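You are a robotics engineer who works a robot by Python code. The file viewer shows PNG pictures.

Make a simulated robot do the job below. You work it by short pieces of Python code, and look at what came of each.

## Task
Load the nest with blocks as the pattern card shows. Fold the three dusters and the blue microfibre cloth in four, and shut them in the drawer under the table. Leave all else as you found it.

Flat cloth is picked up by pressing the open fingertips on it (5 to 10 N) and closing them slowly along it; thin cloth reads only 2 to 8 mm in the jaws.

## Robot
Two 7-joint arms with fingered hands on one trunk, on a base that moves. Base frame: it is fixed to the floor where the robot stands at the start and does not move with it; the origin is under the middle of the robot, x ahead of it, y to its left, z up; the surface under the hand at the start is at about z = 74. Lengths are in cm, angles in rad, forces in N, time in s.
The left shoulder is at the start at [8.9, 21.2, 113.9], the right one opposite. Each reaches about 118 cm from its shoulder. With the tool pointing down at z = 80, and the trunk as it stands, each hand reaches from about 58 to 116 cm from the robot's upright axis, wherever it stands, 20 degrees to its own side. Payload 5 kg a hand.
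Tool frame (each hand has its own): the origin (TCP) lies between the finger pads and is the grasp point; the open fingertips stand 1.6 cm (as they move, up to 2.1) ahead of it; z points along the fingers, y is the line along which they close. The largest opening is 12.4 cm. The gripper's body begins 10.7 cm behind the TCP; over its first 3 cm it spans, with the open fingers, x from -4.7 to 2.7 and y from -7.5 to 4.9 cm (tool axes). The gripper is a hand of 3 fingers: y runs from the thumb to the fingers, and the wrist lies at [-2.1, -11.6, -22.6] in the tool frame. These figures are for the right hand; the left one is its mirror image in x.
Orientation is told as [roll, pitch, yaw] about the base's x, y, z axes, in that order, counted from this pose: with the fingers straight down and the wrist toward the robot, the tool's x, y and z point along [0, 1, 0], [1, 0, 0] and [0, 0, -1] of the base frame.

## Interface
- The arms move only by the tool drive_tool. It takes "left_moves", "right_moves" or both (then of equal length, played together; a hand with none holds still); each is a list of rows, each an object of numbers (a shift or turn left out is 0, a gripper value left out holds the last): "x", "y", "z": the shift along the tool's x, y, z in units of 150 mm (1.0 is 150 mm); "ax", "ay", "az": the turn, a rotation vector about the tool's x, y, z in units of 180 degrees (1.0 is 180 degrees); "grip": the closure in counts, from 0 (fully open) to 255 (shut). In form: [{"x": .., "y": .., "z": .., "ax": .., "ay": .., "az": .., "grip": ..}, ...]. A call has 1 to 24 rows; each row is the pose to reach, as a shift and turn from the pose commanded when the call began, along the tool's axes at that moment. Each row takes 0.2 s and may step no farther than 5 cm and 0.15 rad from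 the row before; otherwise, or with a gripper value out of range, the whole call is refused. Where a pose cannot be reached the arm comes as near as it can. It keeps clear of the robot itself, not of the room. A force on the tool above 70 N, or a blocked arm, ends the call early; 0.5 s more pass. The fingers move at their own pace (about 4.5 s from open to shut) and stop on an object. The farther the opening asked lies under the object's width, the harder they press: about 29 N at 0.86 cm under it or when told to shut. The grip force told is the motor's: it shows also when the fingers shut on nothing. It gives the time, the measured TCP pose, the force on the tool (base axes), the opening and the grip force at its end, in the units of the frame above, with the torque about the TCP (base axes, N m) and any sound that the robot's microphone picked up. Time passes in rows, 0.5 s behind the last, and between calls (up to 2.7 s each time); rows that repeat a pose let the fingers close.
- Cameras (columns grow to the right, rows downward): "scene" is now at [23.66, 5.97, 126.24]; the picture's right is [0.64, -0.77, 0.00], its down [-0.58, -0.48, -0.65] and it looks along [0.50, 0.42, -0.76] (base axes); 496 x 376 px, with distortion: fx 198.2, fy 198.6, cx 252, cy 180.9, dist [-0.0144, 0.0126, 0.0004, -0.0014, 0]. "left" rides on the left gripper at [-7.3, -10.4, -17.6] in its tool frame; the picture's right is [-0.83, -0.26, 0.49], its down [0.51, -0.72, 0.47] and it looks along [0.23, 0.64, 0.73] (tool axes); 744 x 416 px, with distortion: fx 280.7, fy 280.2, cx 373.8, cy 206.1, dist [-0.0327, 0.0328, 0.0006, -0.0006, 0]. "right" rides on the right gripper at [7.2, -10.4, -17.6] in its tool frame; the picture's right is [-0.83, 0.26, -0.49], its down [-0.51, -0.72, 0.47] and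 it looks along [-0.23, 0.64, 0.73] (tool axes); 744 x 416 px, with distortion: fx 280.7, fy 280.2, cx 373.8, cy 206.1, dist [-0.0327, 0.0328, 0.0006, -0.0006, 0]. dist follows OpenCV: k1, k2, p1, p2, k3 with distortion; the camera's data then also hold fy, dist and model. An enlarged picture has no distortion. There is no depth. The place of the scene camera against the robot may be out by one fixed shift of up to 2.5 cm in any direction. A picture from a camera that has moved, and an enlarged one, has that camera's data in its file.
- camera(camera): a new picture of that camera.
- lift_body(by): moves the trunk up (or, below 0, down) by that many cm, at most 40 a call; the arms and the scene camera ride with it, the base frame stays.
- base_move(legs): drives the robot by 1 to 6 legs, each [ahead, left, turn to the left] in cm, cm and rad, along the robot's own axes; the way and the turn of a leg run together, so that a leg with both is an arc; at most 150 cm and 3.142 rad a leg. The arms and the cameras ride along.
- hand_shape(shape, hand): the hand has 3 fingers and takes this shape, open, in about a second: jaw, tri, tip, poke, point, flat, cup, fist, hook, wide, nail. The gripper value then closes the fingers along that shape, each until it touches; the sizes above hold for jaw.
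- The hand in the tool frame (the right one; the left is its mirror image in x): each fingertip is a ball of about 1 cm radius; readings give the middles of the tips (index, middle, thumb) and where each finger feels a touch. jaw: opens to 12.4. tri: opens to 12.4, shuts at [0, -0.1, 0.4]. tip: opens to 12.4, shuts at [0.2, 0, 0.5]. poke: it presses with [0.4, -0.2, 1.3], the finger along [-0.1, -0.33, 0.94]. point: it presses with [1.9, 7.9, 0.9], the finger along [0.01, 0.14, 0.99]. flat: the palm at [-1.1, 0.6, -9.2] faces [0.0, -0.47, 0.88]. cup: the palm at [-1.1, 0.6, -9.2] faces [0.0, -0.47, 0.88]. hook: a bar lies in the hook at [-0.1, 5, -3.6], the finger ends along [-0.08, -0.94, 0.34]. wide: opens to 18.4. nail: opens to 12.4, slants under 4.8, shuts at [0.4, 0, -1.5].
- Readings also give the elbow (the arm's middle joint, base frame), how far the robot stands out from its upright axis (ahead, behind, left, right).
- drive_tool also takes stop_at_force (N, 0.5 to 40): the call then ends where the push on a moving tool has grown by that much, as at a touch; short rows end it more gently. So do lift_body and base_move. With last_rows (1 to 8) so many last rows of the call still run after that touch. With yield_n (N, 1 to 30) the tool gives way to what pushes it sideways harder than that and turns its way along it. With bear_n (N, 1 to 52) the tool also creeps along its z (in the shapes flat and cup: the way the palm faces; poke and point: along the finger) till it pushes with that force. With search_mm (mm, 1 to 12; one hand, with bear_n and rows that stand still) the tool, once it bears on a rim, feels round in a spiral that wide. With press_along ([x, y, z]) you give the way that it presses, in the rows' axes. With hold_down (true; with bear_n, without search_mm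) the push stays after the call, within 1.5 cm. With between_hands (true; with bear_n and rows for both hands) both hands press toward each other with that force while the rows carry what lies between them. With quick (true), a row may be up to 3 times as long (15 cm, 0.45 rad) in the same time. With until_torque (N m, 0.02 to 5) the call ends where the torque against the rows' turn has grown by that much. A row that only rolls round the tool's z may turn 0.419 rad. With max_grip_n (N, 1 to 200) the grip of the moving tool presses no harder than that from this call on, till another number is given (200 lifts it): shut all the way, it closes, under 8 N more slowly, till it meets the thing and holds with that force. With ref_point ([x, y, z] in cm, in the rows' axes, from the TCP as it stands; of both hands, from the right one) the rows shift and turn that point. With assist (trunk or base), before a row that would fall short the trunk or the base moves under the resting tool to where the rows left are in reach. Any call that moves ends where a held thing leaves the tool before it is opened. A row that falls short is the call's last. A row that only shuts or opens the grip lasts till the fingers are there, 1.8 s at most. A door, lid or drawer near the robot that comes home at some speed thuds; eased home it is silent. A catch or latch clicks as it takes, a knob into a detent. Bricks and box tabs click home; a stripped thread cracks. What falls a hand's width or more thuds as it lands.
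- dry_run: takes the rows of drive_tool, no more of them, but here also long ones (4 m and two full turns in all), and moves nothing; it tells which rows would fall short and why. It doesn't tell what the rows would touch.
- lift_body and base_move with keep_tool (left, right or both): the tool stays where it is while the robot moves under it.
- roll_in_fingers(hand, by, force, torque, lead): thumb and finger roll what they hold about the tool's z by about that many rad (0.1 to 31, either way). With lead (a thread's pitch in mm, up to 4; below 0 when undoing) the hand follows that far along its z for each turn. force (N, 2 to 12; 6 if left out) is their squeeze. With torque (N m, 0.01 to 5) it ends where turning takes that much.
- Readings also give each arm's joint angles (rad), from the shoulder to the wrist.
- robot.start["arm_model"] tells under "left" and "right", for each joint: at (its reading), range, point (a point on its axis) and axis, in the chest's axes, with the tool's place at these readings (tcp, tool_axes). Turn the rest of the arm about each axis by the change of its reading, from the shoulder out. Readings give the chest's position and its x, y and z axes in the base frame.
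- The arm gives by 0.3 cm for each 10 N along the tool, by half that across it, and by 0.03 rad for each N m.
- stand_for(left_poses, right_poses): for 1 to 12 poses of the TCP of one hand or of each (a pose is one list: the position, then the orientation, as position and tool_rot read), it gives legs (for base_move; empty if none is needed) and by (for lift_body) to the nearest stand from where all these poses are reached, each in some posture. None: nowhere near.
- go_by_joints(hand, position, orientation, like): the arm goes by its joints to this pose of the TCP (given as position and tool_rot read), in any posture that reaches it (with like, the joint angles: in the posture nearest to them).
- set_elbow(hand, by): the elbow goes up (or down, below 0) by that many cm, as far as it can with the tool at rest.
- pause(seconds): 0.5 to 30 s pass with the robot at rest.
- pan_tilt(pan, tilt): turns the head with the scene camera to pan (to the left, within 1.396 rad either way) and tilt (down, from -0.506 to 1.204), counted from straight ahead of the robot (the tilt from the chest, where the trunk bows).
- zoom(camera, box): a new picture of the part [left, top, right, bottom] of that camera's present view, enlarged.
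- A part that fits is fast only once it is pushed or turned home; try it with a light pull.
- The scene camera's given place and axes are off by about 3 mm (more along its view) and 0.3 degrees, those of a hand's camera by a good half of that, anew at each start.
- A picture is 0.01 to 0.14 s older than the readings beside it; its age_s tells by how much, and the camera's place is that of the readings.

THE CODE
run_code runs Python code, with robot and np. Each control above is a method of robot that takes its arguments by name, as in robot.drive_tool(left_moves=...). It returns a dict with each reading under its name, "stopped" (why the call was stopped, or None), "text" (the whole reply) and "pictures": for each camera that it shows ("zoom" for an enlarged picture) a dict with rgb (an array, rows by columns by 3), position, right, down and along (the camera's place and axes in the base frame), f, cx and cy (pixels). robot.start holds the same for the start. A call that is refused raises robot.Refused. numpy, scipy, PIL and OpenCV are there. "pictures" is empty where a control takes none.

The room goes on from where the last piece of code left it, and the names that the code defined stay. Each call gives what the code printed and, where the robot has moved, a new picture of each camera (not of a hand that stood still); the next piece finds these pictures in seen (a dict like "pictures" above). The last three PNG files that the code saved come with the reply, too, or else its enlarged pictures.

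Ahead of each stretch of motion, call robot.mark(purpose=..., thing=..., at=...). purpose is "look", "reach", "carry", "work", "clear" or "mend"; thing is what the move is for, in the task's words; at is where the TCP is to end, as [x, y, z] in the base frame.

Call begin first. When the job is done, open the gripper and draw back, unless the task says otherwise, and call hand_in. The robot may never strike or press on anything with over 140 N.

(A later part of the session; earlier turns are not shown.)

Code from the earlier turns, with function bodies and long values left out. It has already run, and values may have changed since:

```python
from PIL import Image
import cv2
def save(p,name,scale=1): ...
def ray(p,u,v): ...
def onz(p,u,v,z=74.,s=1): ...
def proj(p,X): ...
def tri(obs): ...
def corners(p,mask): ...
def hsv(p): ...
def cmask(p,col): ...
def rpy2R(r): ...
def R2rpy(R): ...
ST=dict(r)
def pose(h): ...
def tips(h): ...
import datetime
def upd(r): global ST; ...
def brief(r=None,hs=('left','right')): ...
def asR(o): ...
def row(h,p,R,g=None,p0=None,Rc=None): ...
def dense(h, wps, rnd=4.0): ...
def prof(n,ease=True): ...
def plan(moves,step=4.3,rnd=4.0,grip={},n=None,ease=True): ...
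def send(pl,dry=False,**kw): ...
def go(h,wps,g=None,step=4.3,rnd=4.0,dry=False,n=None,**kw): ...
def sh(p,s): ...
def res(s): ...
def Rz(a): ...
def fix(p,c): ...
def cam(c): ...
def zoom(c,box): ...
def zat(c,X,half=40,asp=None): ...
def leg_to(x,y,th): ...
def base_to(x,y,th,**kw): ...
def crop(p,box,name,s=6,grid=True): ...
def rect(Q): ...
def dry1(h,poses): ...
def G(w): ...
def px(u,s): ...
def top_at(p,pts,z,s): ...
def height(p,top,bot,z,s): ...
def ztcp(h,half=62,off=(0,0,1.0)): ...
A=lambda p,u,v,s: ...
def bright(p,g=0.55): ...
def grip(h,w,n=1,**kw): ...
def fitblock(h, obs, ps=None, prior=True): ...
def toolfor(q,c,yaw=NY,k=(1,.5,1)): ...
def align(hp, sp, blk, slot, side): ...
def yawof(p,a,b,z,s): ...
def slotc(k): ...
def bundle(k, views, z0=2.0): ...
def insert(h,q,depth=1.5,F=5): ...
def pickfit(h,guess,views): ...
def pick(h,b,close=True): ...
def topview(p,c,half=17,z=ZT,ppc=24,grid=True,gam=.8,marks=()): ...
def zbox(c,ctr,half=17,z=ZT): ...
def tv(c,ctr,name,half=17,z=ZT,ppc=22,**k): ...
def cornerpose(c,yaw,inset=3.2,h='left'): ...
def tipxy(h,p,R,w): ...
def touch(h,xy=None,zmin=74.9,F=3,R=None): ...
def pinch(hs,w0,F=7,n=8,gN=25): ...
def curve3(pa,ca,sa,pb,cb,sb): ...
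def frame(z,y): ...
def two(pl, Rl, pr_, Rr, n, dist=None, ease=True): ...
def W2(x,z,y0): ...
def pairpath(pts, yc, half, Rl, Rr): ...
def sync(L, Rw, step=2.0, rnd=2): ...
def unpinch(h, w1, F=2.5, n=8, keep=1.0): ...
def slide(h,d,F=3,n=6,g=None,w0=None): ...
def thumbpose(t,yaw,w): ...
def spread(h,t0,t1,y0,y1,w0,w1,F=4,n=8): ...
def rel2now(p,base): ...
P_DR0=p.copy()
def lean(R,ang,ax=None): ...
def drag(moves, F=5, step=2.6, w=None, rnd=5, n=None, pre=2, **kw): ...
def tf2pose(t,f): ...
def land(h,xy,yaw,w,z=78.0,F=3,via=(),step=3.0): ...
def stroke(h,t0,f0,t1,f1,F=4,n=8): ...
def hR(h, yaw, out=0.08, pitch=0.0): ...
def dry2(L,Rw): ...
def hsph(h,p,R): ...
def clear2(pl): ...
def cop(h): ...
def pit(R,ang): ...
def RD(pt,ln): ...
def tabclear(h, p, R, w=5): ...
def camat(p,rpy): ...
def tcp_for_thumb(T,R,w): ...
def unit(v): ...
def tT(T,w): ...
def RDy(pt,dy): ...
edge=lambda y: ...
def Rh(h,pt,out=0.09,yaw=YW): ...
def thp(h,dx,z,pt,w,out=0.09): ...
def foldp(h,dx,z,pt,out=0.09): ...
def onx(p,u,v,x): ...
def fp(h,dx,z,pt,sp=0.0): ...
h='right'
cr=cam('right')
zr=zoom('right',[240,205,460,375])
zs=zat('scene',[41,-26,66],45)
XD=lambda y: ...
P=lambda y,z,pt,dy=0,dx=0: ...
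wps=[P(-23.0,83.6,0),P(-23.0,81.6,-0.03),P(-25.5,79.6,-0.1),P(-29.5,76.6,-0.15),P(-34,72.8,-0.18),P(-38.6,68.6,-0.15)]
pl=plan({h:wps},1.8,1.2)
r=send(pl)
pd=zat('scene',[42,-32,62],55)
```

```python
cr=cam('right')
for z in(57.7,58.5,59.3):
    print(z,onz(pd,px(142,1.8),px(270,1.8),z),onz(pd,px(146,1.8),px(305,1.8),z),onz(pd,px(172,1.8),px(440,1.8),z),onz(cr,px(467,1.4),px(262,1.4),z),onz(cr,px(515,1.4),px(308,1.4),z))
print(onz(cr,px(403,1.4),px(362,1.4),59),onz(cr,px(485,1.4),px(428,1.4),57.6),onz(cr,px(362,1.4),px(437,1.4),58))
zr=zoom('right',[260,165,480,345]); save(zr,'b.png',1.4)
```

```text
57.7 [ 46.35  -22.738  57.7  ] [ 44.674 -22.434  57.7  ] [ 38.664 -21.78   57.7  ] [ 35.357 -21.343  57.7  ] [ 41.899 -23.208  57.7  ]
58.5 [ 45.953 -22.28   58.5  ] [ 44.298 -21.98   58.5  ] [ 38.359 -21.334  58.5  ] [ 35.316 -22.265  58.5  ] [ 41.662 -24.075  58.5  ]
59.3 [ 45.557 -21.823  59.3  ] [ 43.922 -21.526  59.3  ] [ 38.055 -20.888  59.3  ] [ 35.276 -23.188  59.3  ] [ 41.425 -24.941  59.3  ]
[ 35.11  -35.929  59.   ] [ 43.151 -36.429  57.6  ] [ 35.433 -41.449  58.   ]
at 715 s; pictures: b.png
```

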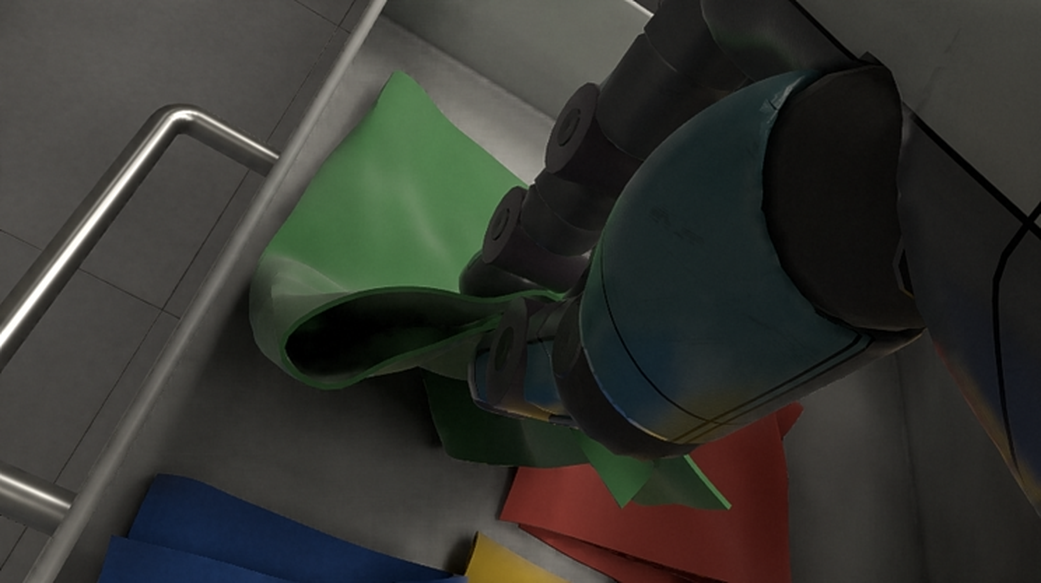

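```python
wps=[P(-42.2,68.3,-0.15)]
r=send(plan({h:wps},1.5,0.5)); 
pd=zat('scene',[42,-32,62],55); save(pd,'a.png',1.8)
cr=cam('right'); zr=zoom('right',[260,165,480,345]); save(zr,'b.png',1.4)
tv('scene',(43,-33),'c.png',half=16,z=58.5,ppc=26)
brief(hs=[h])
```

```text
right p [40.66, -42.17, 68.33] rot [-0.002, -0.152, 1.629] F [0.9, 0.6, -0.6] w 0.0 gf 12.3 elb [0.1, -53.41, 96.59]
  > right joints allow a turn about the tool's z of: [4.189, -1.571]
t 716.2 base [-12.79, 11.89, 0.06] chest [-5.49, 12.46, 114.55]
at 716 s; pictures: scene, right, a.png, b.png, c.png
```

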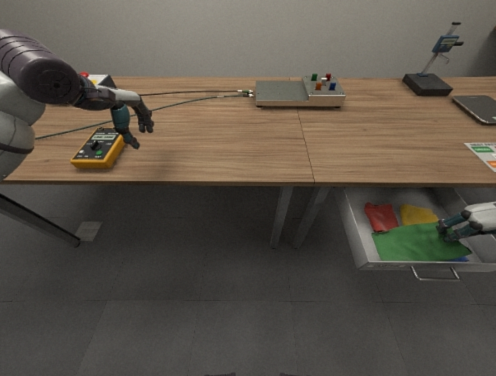

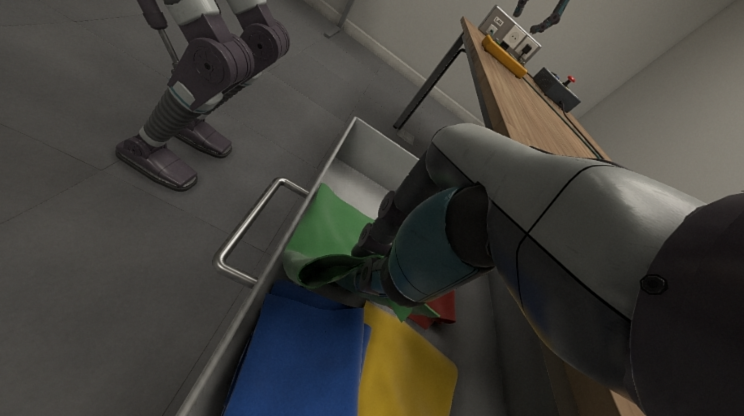

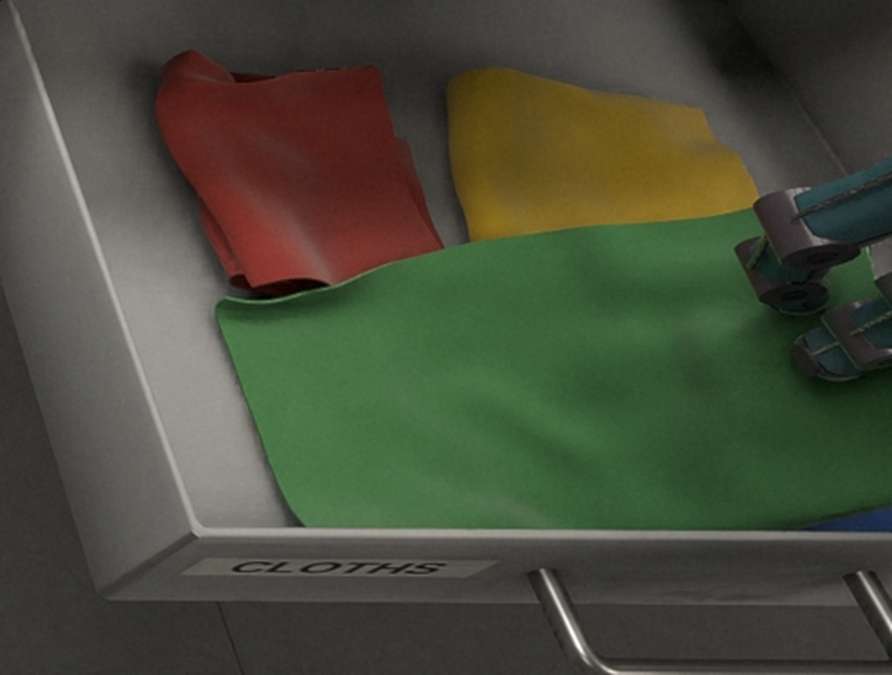

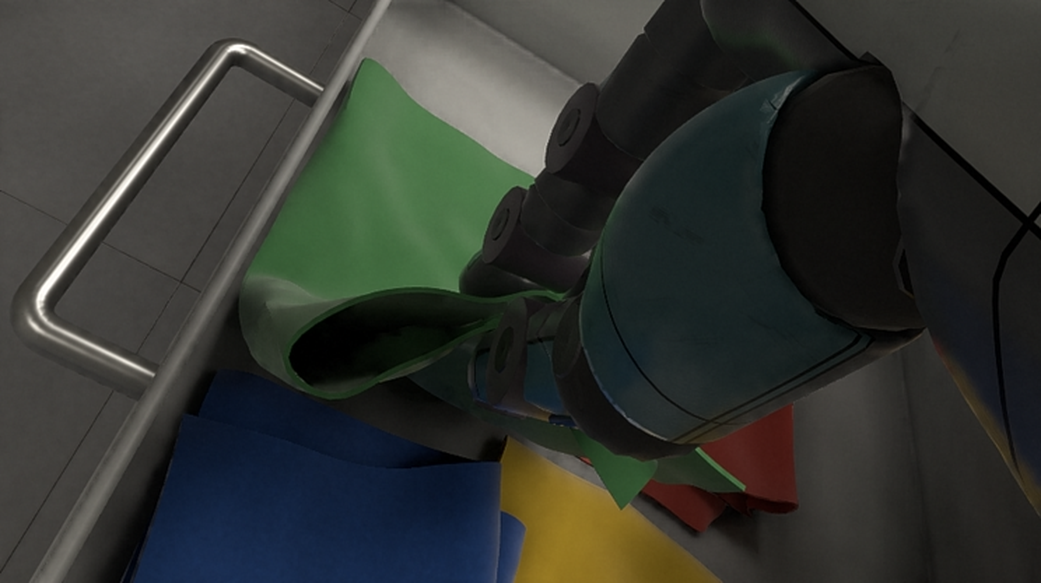

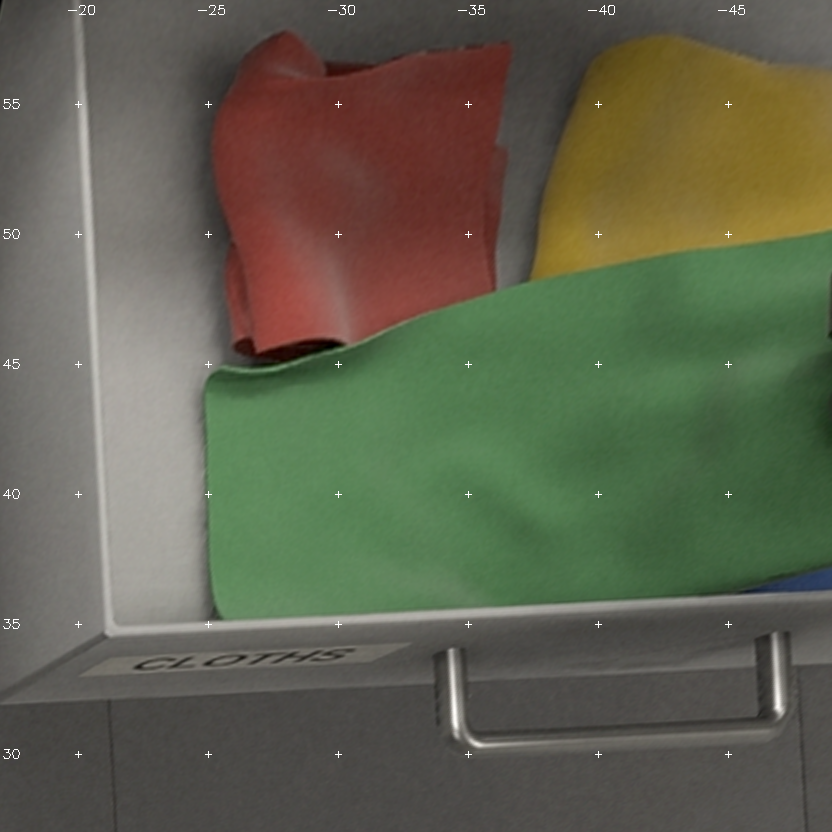

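```python
wps=[P(-38.5,67.8,0.05,0,-0.1),P(-34,66.3,0.25,0,-0.1),P(-30.6,63.9,0.4,0,0),P(-28.6,62.0,0.47,0,0)]
robot.mark(purpose='work',thing='green duster',at=[float(x) for x in wps[-1][0]])
r=send(plan({h:wps},1.8,1.2)); brief(hs=[h])
pd=zat('scene',[42,-32,61],50); save(pd,'a.png',1.8)
cr=cam('right'); zr=zoom('right',[230,165,480,385]); save(zr,'b.png',1.4)
tv('scene',(43,-33),'c.png',half=16,z=59,ppc=26)
```

```text
right p [40.0, -28.59, 61.89] rot [0.005, 0.473, 1.621] F [0.8, 0.3, -0.1] w 0.0 gf 11.3 elb [4.41, -51.02, 92.2]
  > right joints allow a turn about the tool's z of: [4.887, -2.967]
t 719.7 base [-12.79, 11.89, 0.06] chest [-5.5, 12.47, 114.54]
at 720 s; pictures: scene, right, a.png, b.png, c.png
```

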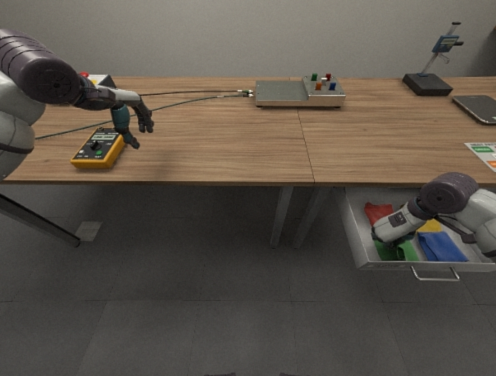

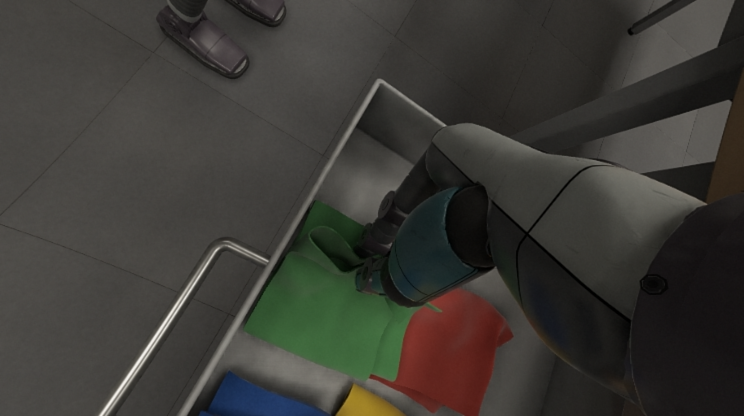

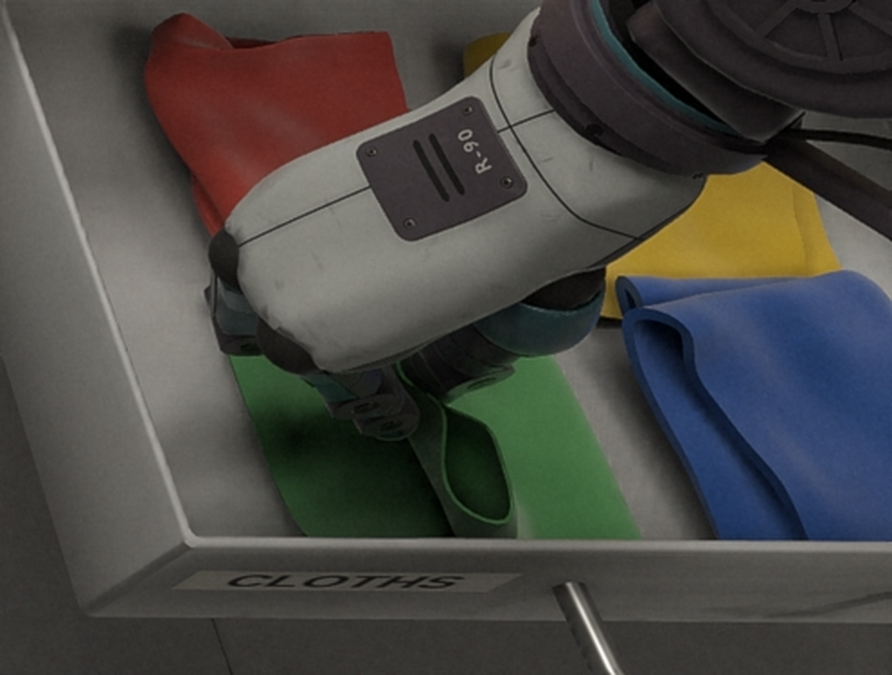

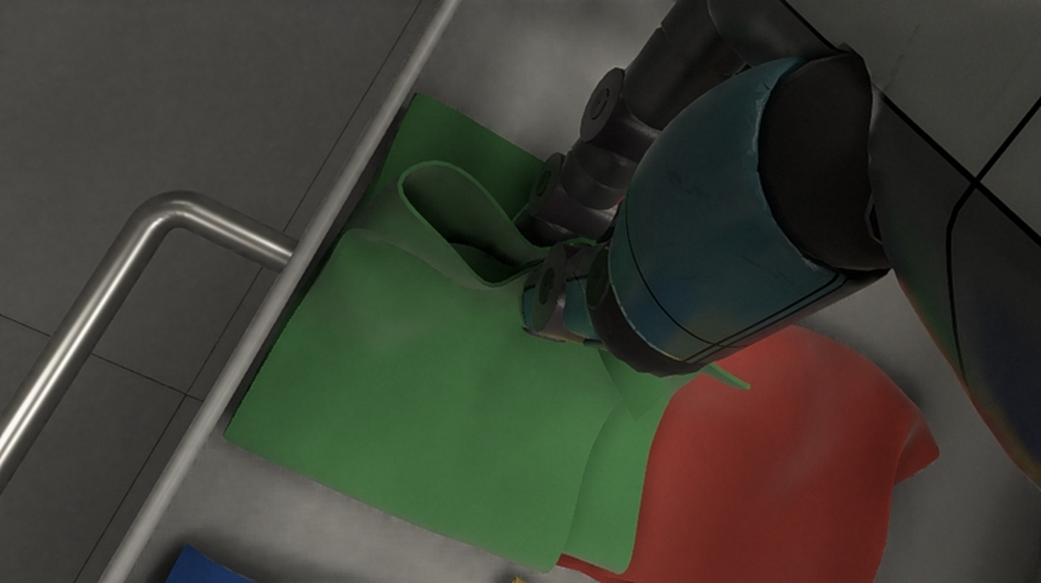

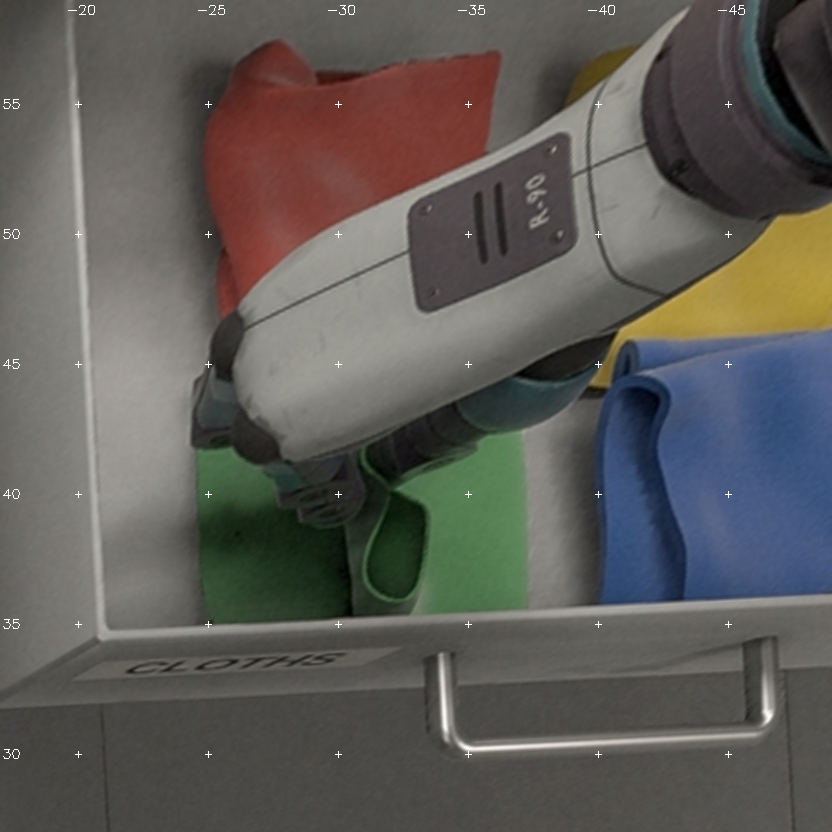

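```python
E=P(-27.2,61.2,0.52)
r=send(plan({h:[E]},0.8,0.3)); 
save(zoom('right',[230,165,480,385]),'b.png',1.2)
t0=E[0]+E[1]@np.array([0,-1.05,0.35]); rows=[]
sq=[(0,0,0.5,1.3,0.3),(0,0,0.45,1.3,0.9),(0.15,0,0.36,1.8,1.5),(0.5,0,0.26,2.3,2.0),(1.0,0,0.15,2.7,2.4),(1.6,0.1,0.05,3.0,2.7),(2.2,0.3,-0.03,3.0,3.0),(2.6,1.0,-0.08,3.0,3.0)]
for dy,dz,pt,w,we in sq:
    R=RDy(pt,0); rows.append((tcp_for_thumb(t0+[-0.055*dy,dy,dz],R,we),R,G(w)))
robot.mark(purpose='clear',thing='green duster',at=[float(x) for x in rows[-1][0]])
if not r['stopped']:
    r=send({h:rows},stop_at_force=7); brief(hs=[h]); print(tips(h))
pd=zat('scene',[42,-32,61],50); save(pd,'a.png',1.8)
cr=cam('right'); save(cr,'c.png',1.4)
```

```text
STOPPED: stopped in row 7 (right hand): the force on the tool changed by as much as was asked; the commanded pose now lies on the row's line, as far along as the tool got
right p [39.89, -24.44, 62.01] rot [-0.005, 0.028, 1.621] F [0.6, -5.3, 6.8] w 2.96 gf 0.1 elb [1.5, -50.9, 91.28]
  > right_touch: [-, [-1.63, 6.81, -3.28], -]
  > right joints allow a turn about the tool's z of: [4.189, -2.443]
  > stopped in row 7 (right hand): the force on the tool changed by as much as was asked; the commanded pose now lies on the row's line, as far along as the tool got
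t 723.2 base [-12.79, 11.89, 0.06] chest [-5.53, 12.45, 114.55]
[[ 38.989 -22.014  61.537]
 [ 41.302 -21.801  61.436]
 [ 40.048 -26.945  61.7  ]]
at 723 s; pictures: scene, right, b.png, a.png, c.png
```

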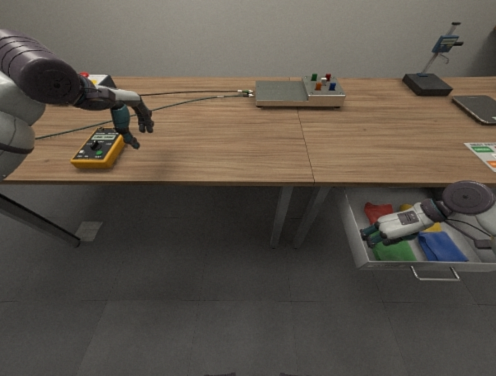

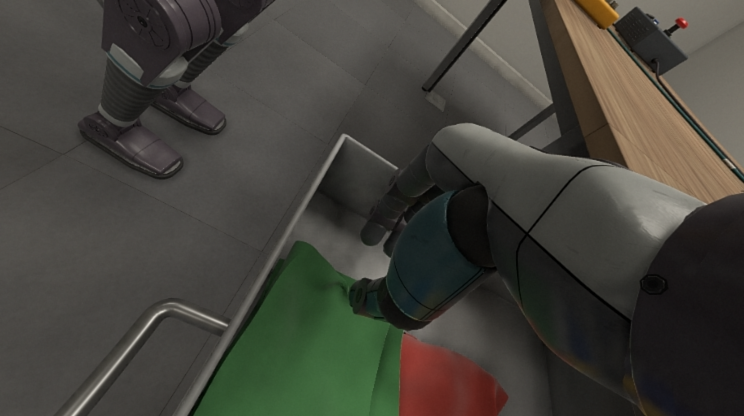

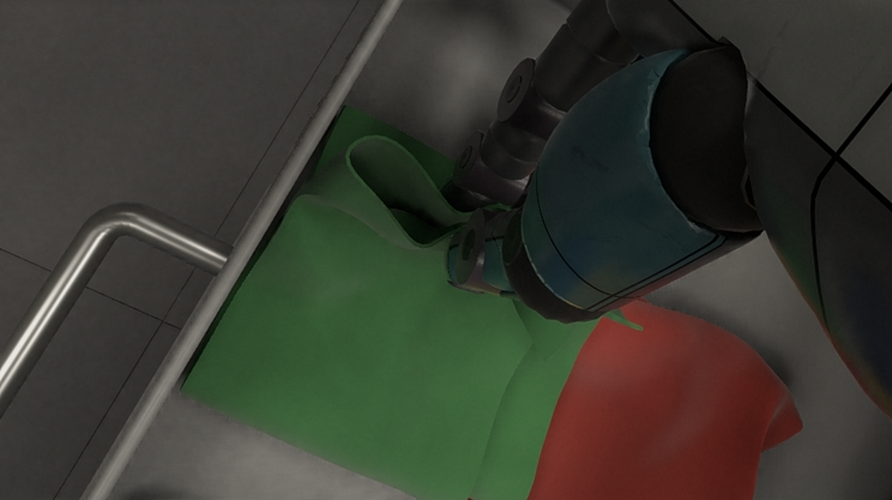

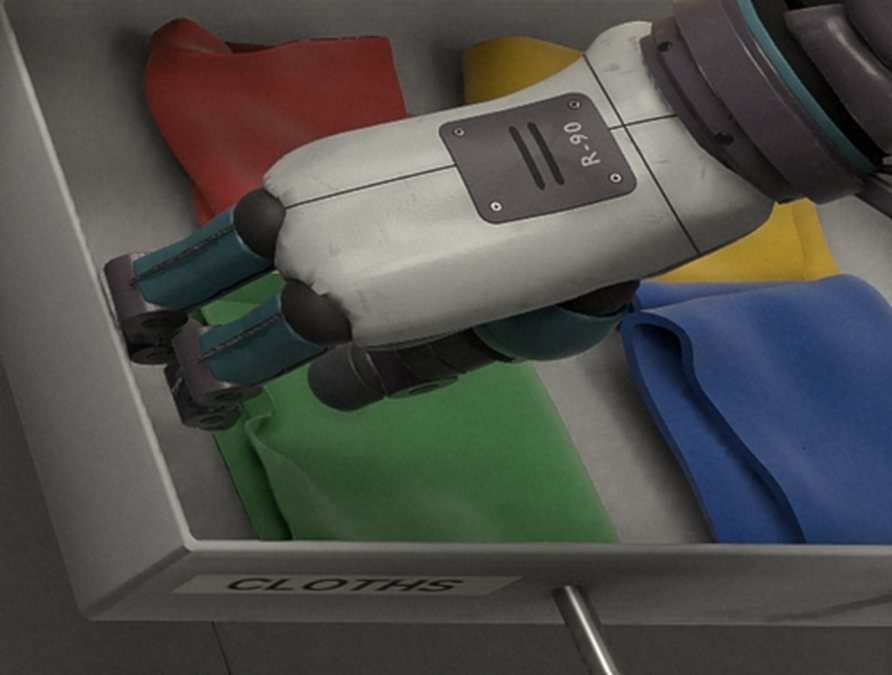

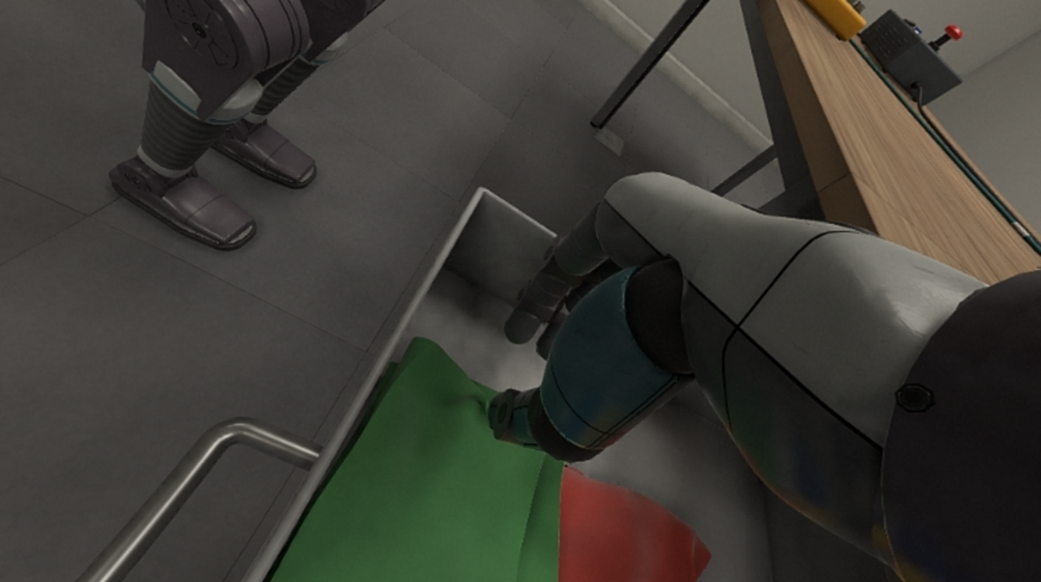

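```python
p,R=pose(h)
wps=[(p+[0,-0.9,1.8],R),([39.5,-28,68],RDy(0.05,0)),([38,-38,74],RDy(0.15,-0.1))]
robot.mark(purpose='clear',thing='green duster',at=[38,-38,74])
r=send(plan({h:wps},2.8,1.5)); brief(hs=[h])
pd=zat('scene',[44,-33,60],55); save(pd,'a.png',1.8)
cr=cam('right'); save(cr,'c.png',1.4)
tv('scene',(44,-35),'b.png',half=18,z=59,ppc=24)
```

```text
right p [38.02, -37.67, 73.94] rot [0.0, 0.169, 1.536] F [0.7, 0.3, -0.4] w 3.04 gf 0.0 elb [-3.28, -54.92, 101.09]
  > right joints allow a turn about the tool's z of: [6.283, -0.175]
t 725.5 base [-12.79, 11.89, 0.06] chest [-5.49, 12.47, 114.54]
at 726 s; pictures: scene, right, a.png, c.png, b.png
```

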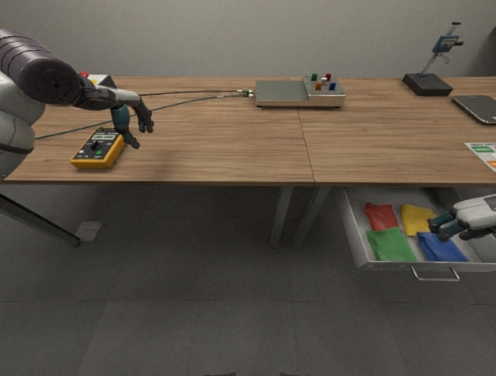

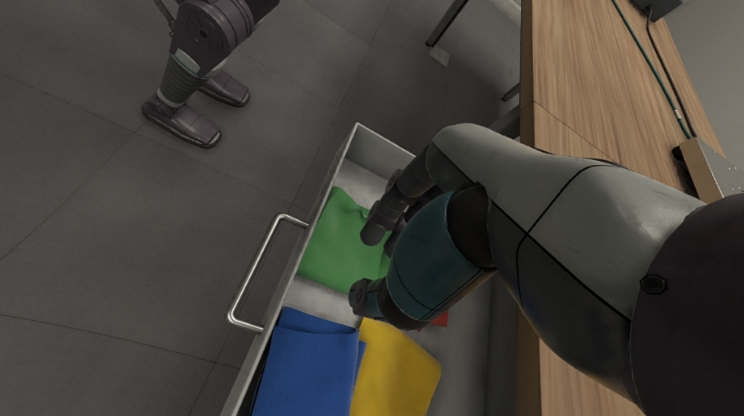

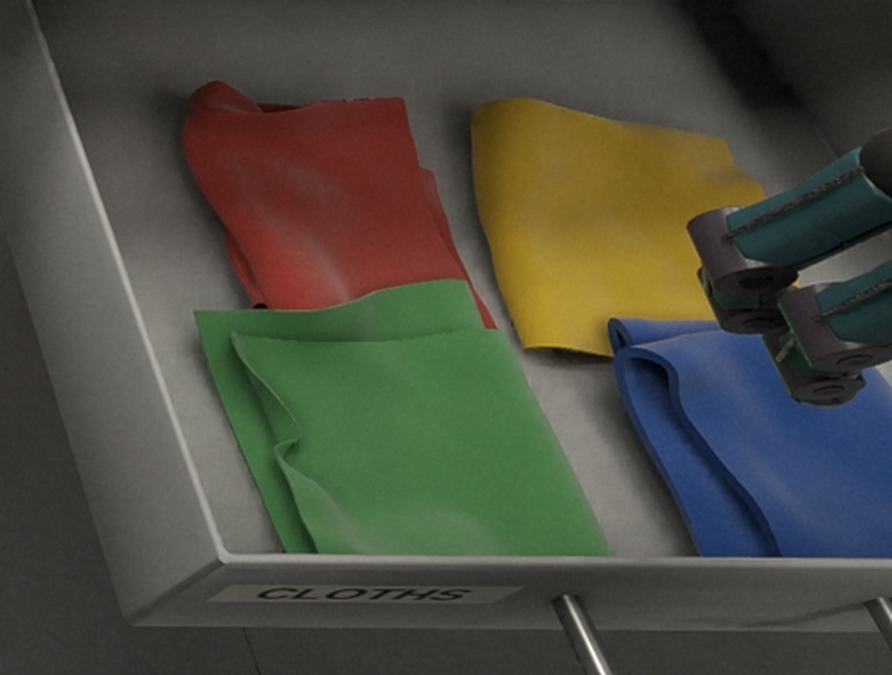

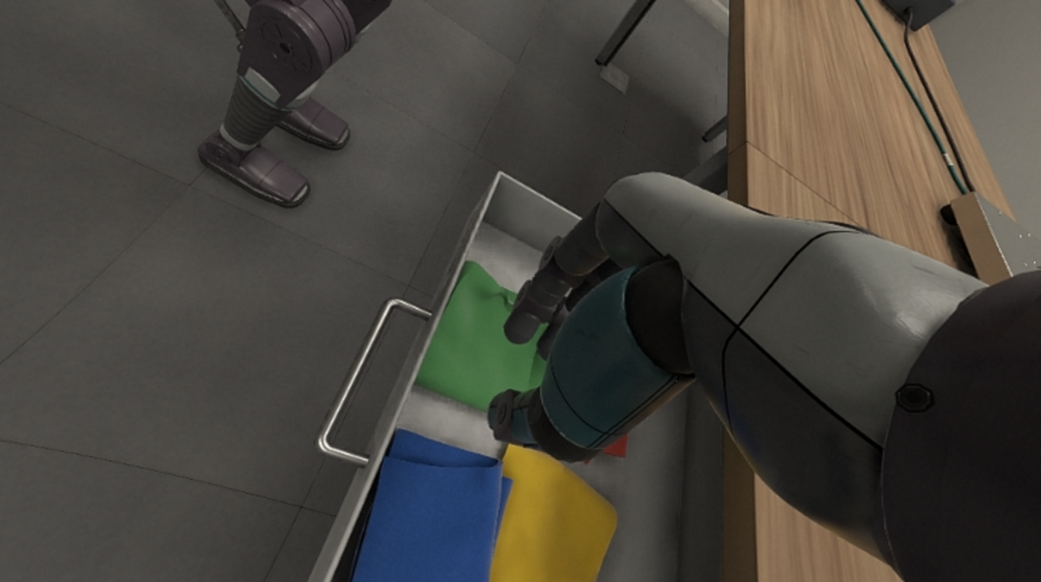

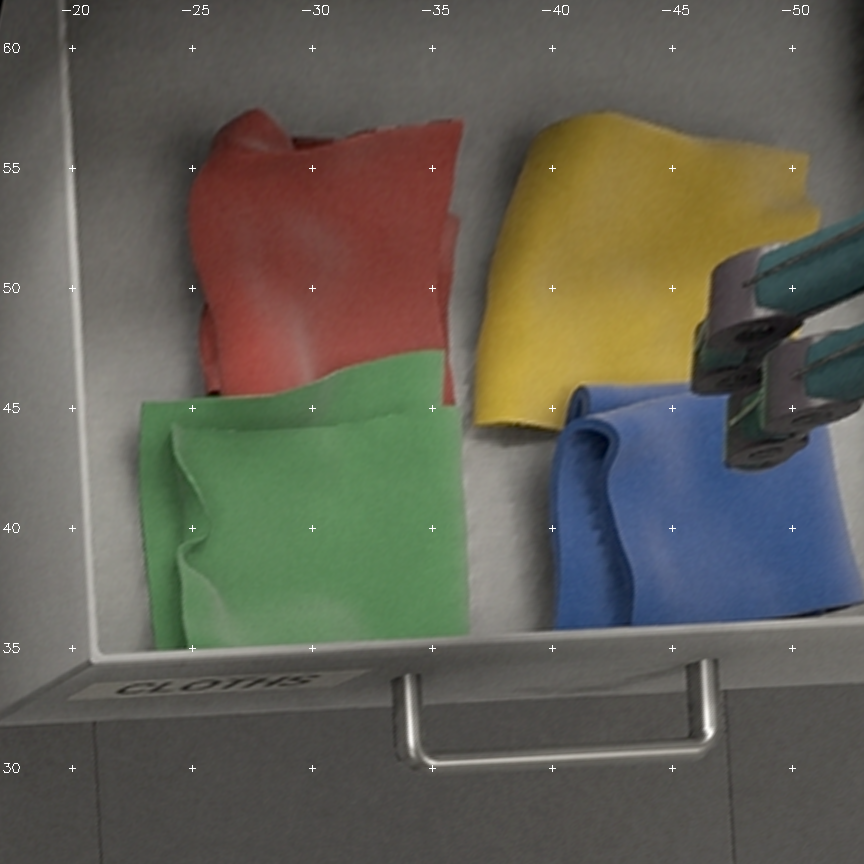

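```python
z1=zat('scene',[51,-31,59],24); z2=zat('scene',[51,-44,59],26)
def br(p,g=1.8,s=1.8):
    a=np.clip((p['rgb']/255.)**0.8*255*g,0,255).astype('uint8'); return cv2.resize(a,None,fx=s,fy=s,interpolation=cv2.INTER_CUBIC)
Image.fromarray(br(z1,1.5)).save('a.png'); Image.fromarray(br(z2,1.4)).save('b.png')
z3=zoom('right',[270,280,500,416]); Image.fromarray(br(z3,1.4,1.3)).save('c.png')
print(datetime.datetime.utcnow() if hasattr(datetime,'datetime') else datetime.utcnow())
```

```text
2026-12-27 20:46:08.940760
at 726 s; pictures: a.png, b.png, c.png
```

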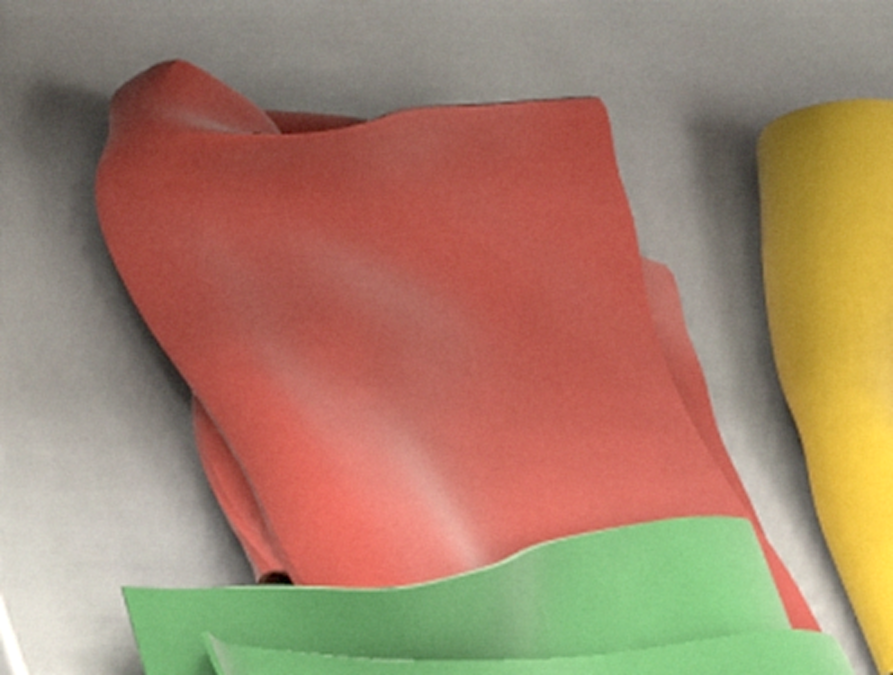

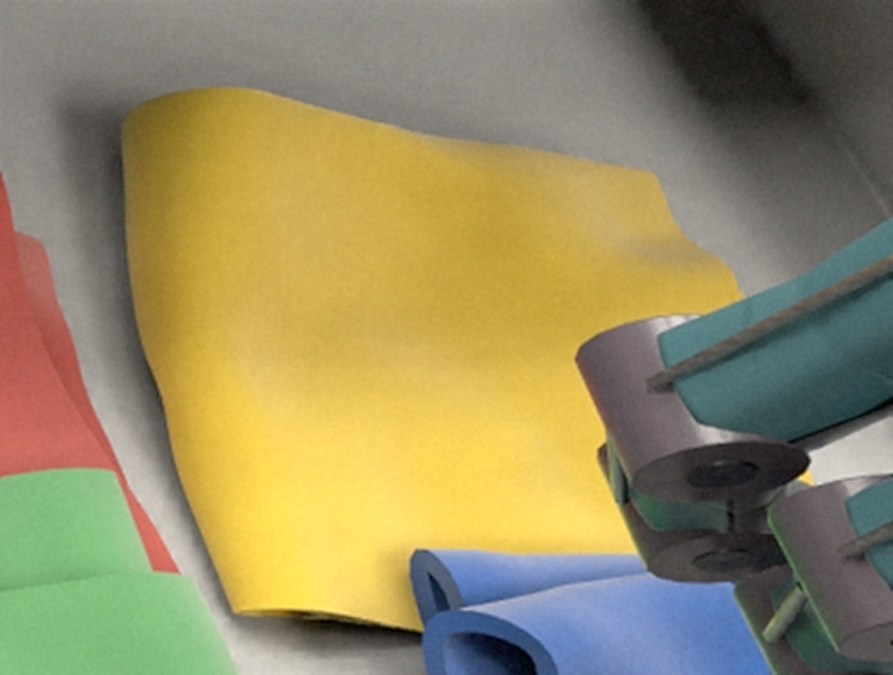

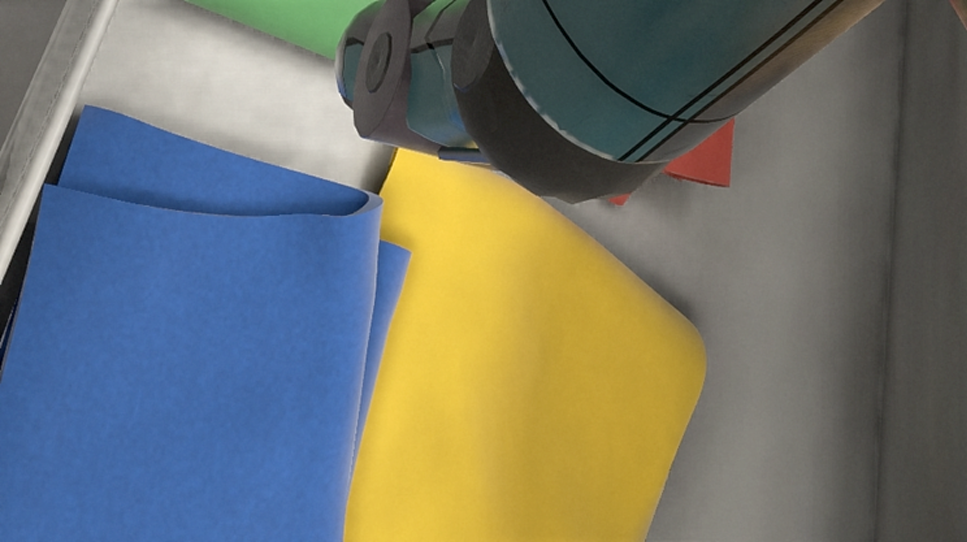

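```python
zr=zoom('right',[280,165,420,300]); Image.fromarray(br(zr,1.4,1.3)).save('b.png')
zs=zat('scene',[38,-28,59],26); Image.fromarray(br(zs,1.4,1.8)).save('a.png')
print(tri([A(pd,281,447,1.8),A(cr,505,296,1.4)]))
# handle
print('handle',tri([A(pd,566,597,1.8),A(cr,430,315,1.4)]))
sc=cam('scene'); zh=zat('scene',[31,-38.5,61],40); save(zh,'c.png',1.8)
print(ST['right_joint angles'])
```

```text
(array([ 39.518, -25.411,  57.902]), [0.140141975586755, 0.14014197558676378])
handle (array([ 33.131, -32.368,  61.119]), [0.004696146373867566, 0.004696146373877887])
[0.066, 1.281, 0.396, 1.934, 1.742, -1.382, -1.293]
at 726 s; pictures: b.png, a.png, c.png
```

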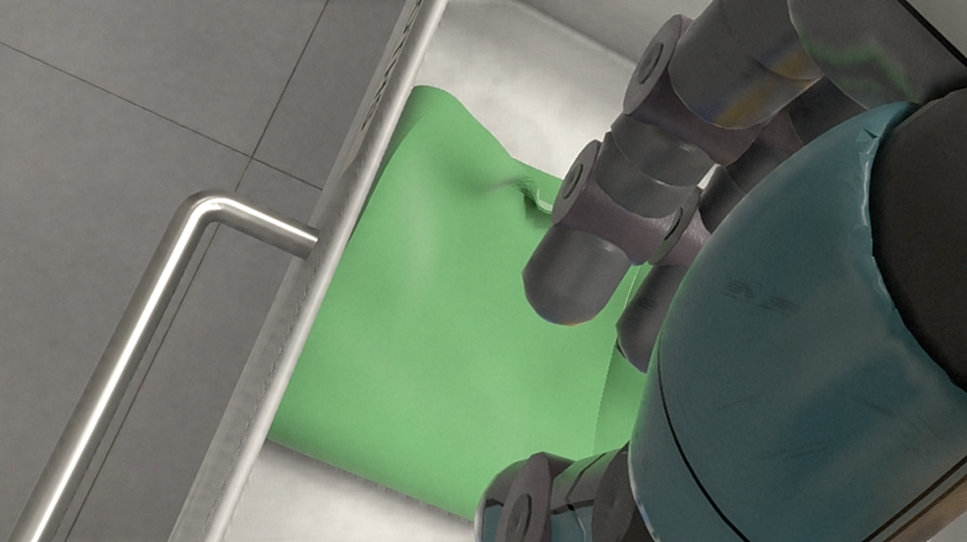

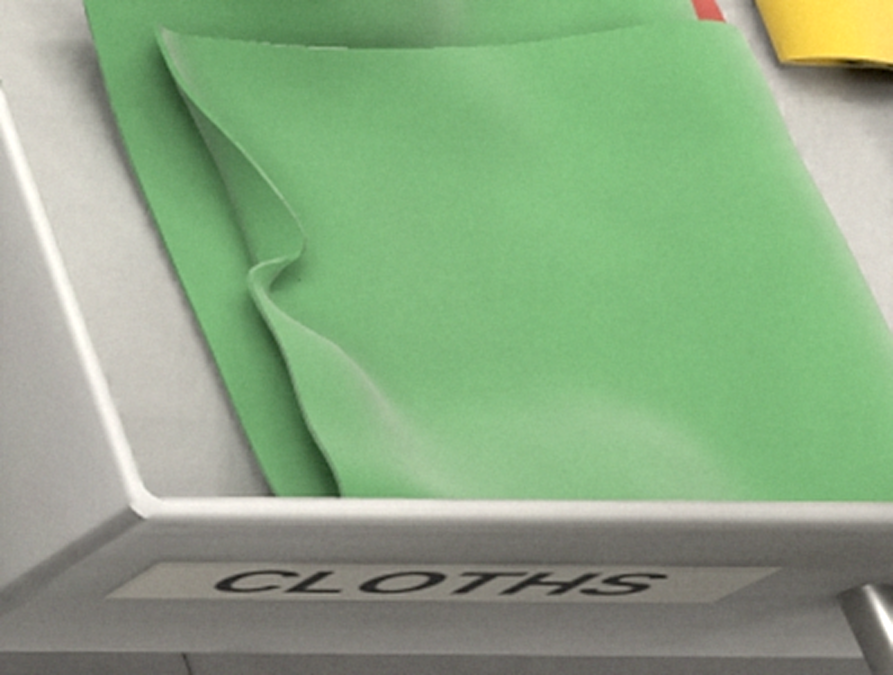

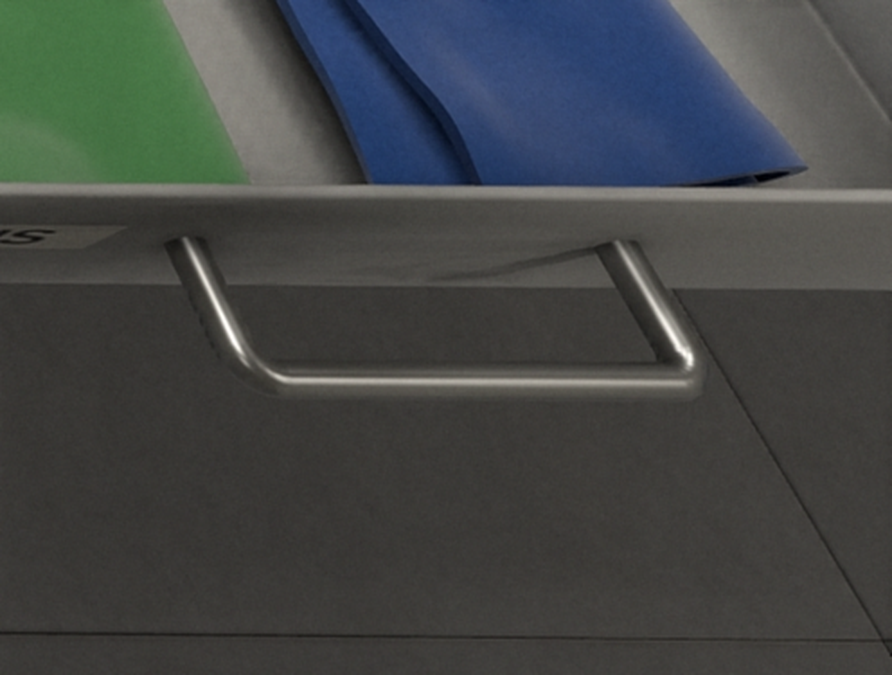

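```python
a=tri([A(zh,268,378,1.8),A(zr,205,208,1.3)]); b=tri([A(zh,688,380,1.8),A(cr,325,446,1.4)]); print(a,b)
print(onz(zh,px(330,1.8),px(381,1.8),61.1),onz(zh,px(640,1.8),px(383,1.8),61.1),onz(cr,px(370,1.4),px(337,1.4),61.1),onz(cr,px(335,1.4),px(417,1.4),61.1))
ud=np.array([np.cos(0.056),np.sin(0.056),0]); print(P_DR0)
for yaw in(0.055,-0.2):
    Rd=rpy2R([0,-1.12,yaw]); H0=np.array([30.3,-38.9,60.5])
    S=[([31,-39,74],[0,-0.35,0.9]),([24.5,-39.5,67],[0,-0.9,0.25]),(H0-4.5*Rd[:,2],Rd),(H0,Rd),(H0+12*ud,Rd),(H0+25.3*ud,Rd)]
    print(yaw,dry1(h,S))
```

```text
(array([ 29.83 , -33.023,  61.06 ]), [0.18088690061547757, 0.1808869006154838]) (array([ 30.578, -44.384,  60.857]), [0.28424567124141104, 0.2842456712414122])
[ 29.66  -34.646  61.1  ] [ 30.087 -42.9    61.1  ] [ 29.786 -36.254  61.1  ] [ 30.474 -42.419  61.1  ]
[ 55.46 -37.52  60.55]
0.055 every row is in reach
-0.2 right hand would fall short: row 3 (row 3: the arm would meet the robot's body; short by 1.0 cm and 0.105 rad; another posture of the arm reaches the last pose; with assist the robot looks for a place from which the rows are in reach)
at 726 s; pictures: scene
```

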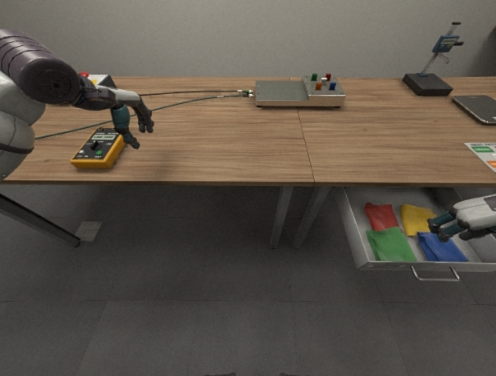

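```python
Rd=rpy2R([0,-1.12,0.055]); H0=np.array([30.65,-39.0,60.55])
wps=[([31,-39,74],[0,-0.35,0.9]),([24.8,-39.5,67],[0,-0.9,0.25]),(H0-4.8*Rd[:,2],Rd)]
pl=plan({h:wps},3.6,2.5,{h:G(3.2)})
r=send(pl,dry=True)
if 'every row' in r['text']:
    robot.mark(purpose='reach',thing='drawer',at=[float(x) for x in H0])
    r=send(pl); brief(hs=[h]); print(ST['right_joint angles'],tips(h))
cr=cam('right'); save(cr,'a.png',1.4); print(proj(cr,[[29.83,-33.02,61.06],[30.15,-38.8,61.05]])*1.4)
```

```text
every row is in reach
right fingertips at the last pose, as now bent (base frame): [[27.7, -38.4, 64.6], [27.9, -40.7, 64.7], [25.5, -39.3, 60.2]]
right p [26.26, -39.19, 62.7] rot [-0.014, -1.117, 0.065] F [0.8, -0.1, -0.1] w 3.2 gf 0.0 elb [-29.0, -12.1, 73.41]
  > right joints allow a turn about the tool's z of: [0.0, -2.094]
t 731.4 base [-12.79, 11.89, 0.06] chest [-5.49, 12.46, 114.52]
[-0.045, -0.014, 0.831, 1.838, 2.436, -0.89, -1.986] [[ 27.754 -38.338  64.705]
 [ 27.919 -40.652  64.832]
 [ 25.494 -39.225  60.215]]
[[407.55  341.143]
 [490.304 385.675]]
at 731 s; pictures: scene, right, a.png
```

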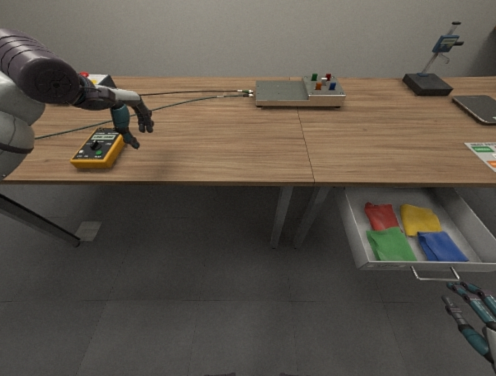

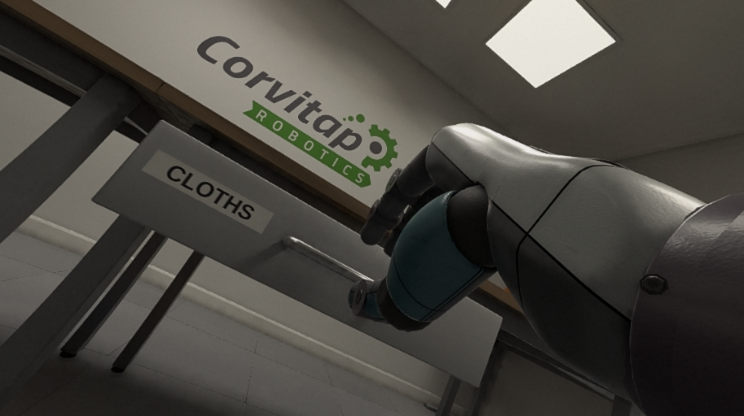

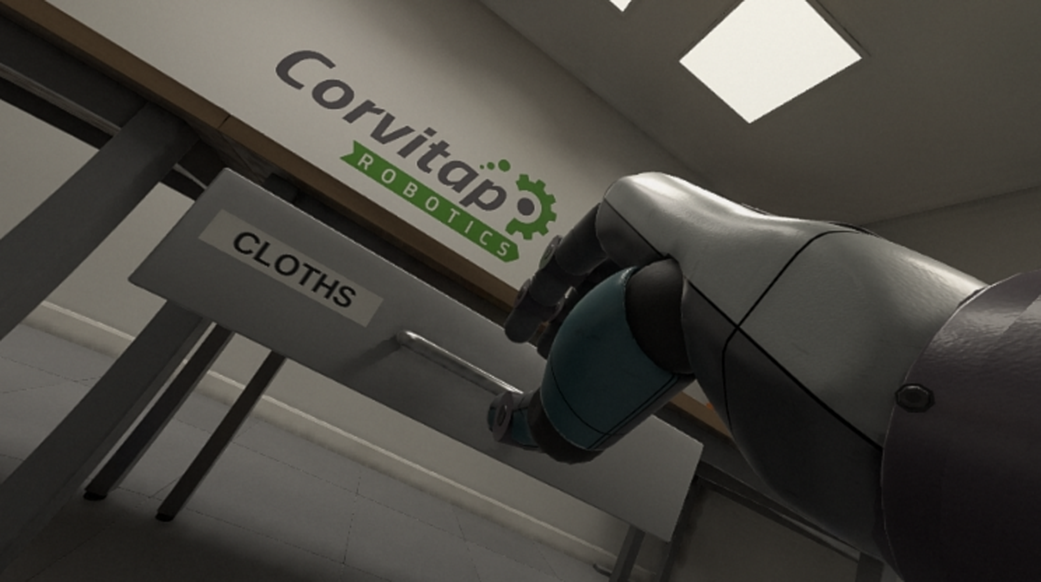

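```python
pd=zat('scene',[44,-38,60],75); save(pd,'b.png',1.8)
H0=np.array([30.65,-39.0,60.7])
txt=dry1(h,[(H0,Rd)]+[(H0+d*ud,Rd) for d in(3,6,10,14,18,22,25.5)]); print(txt)
if 'every row' in txt:
    p,R=pose(h)
    rows=[(p+(H0-p)*s,Rd,G(w)) for s,w in[(0.25,3.2),(0.55,3.0),(0.85,2.6),(1,2.0),(1,1.4)]]+[(H0,Rd,255)]*4
    r=send({h:rows},max_grip_n=15,stop_at_force=15); brief(hs=[h]); print(tips(h))
save(cam('right'),'a.png',1.4)
```

```text
every row is in reach
right p [30.87, -38.95, 60.62] rot [0.007, -1.115, 0.049] F [5.4, 0.3, -0.4] w 0.23 gf 15.2 elb [-25.6, -13.2, 71.59]
  > left_mean force: [0.04, -0.11, 0.06]
  > right_mean force: [2.38, 0.15, 0.1]
  > right_touch: [[0.83, 0.63, -0.35], [-1.61, 0.48, -0.28], [0.11, -0.24, -0.51]]
  > right joints allow a turn about the tool's z of: [0.0, -5.236]
t 735.7 base [-12.78, 11.89, 0.06] chest [-5.48, 12.47, 114.56]
[[ 31.516 -38.155  61.187]
 [ 31.676 -40.49   61.265]
 [ 30.635 -38.961  59.822]]
at 736 s; pictures: scene, right, b.png, a.png
```

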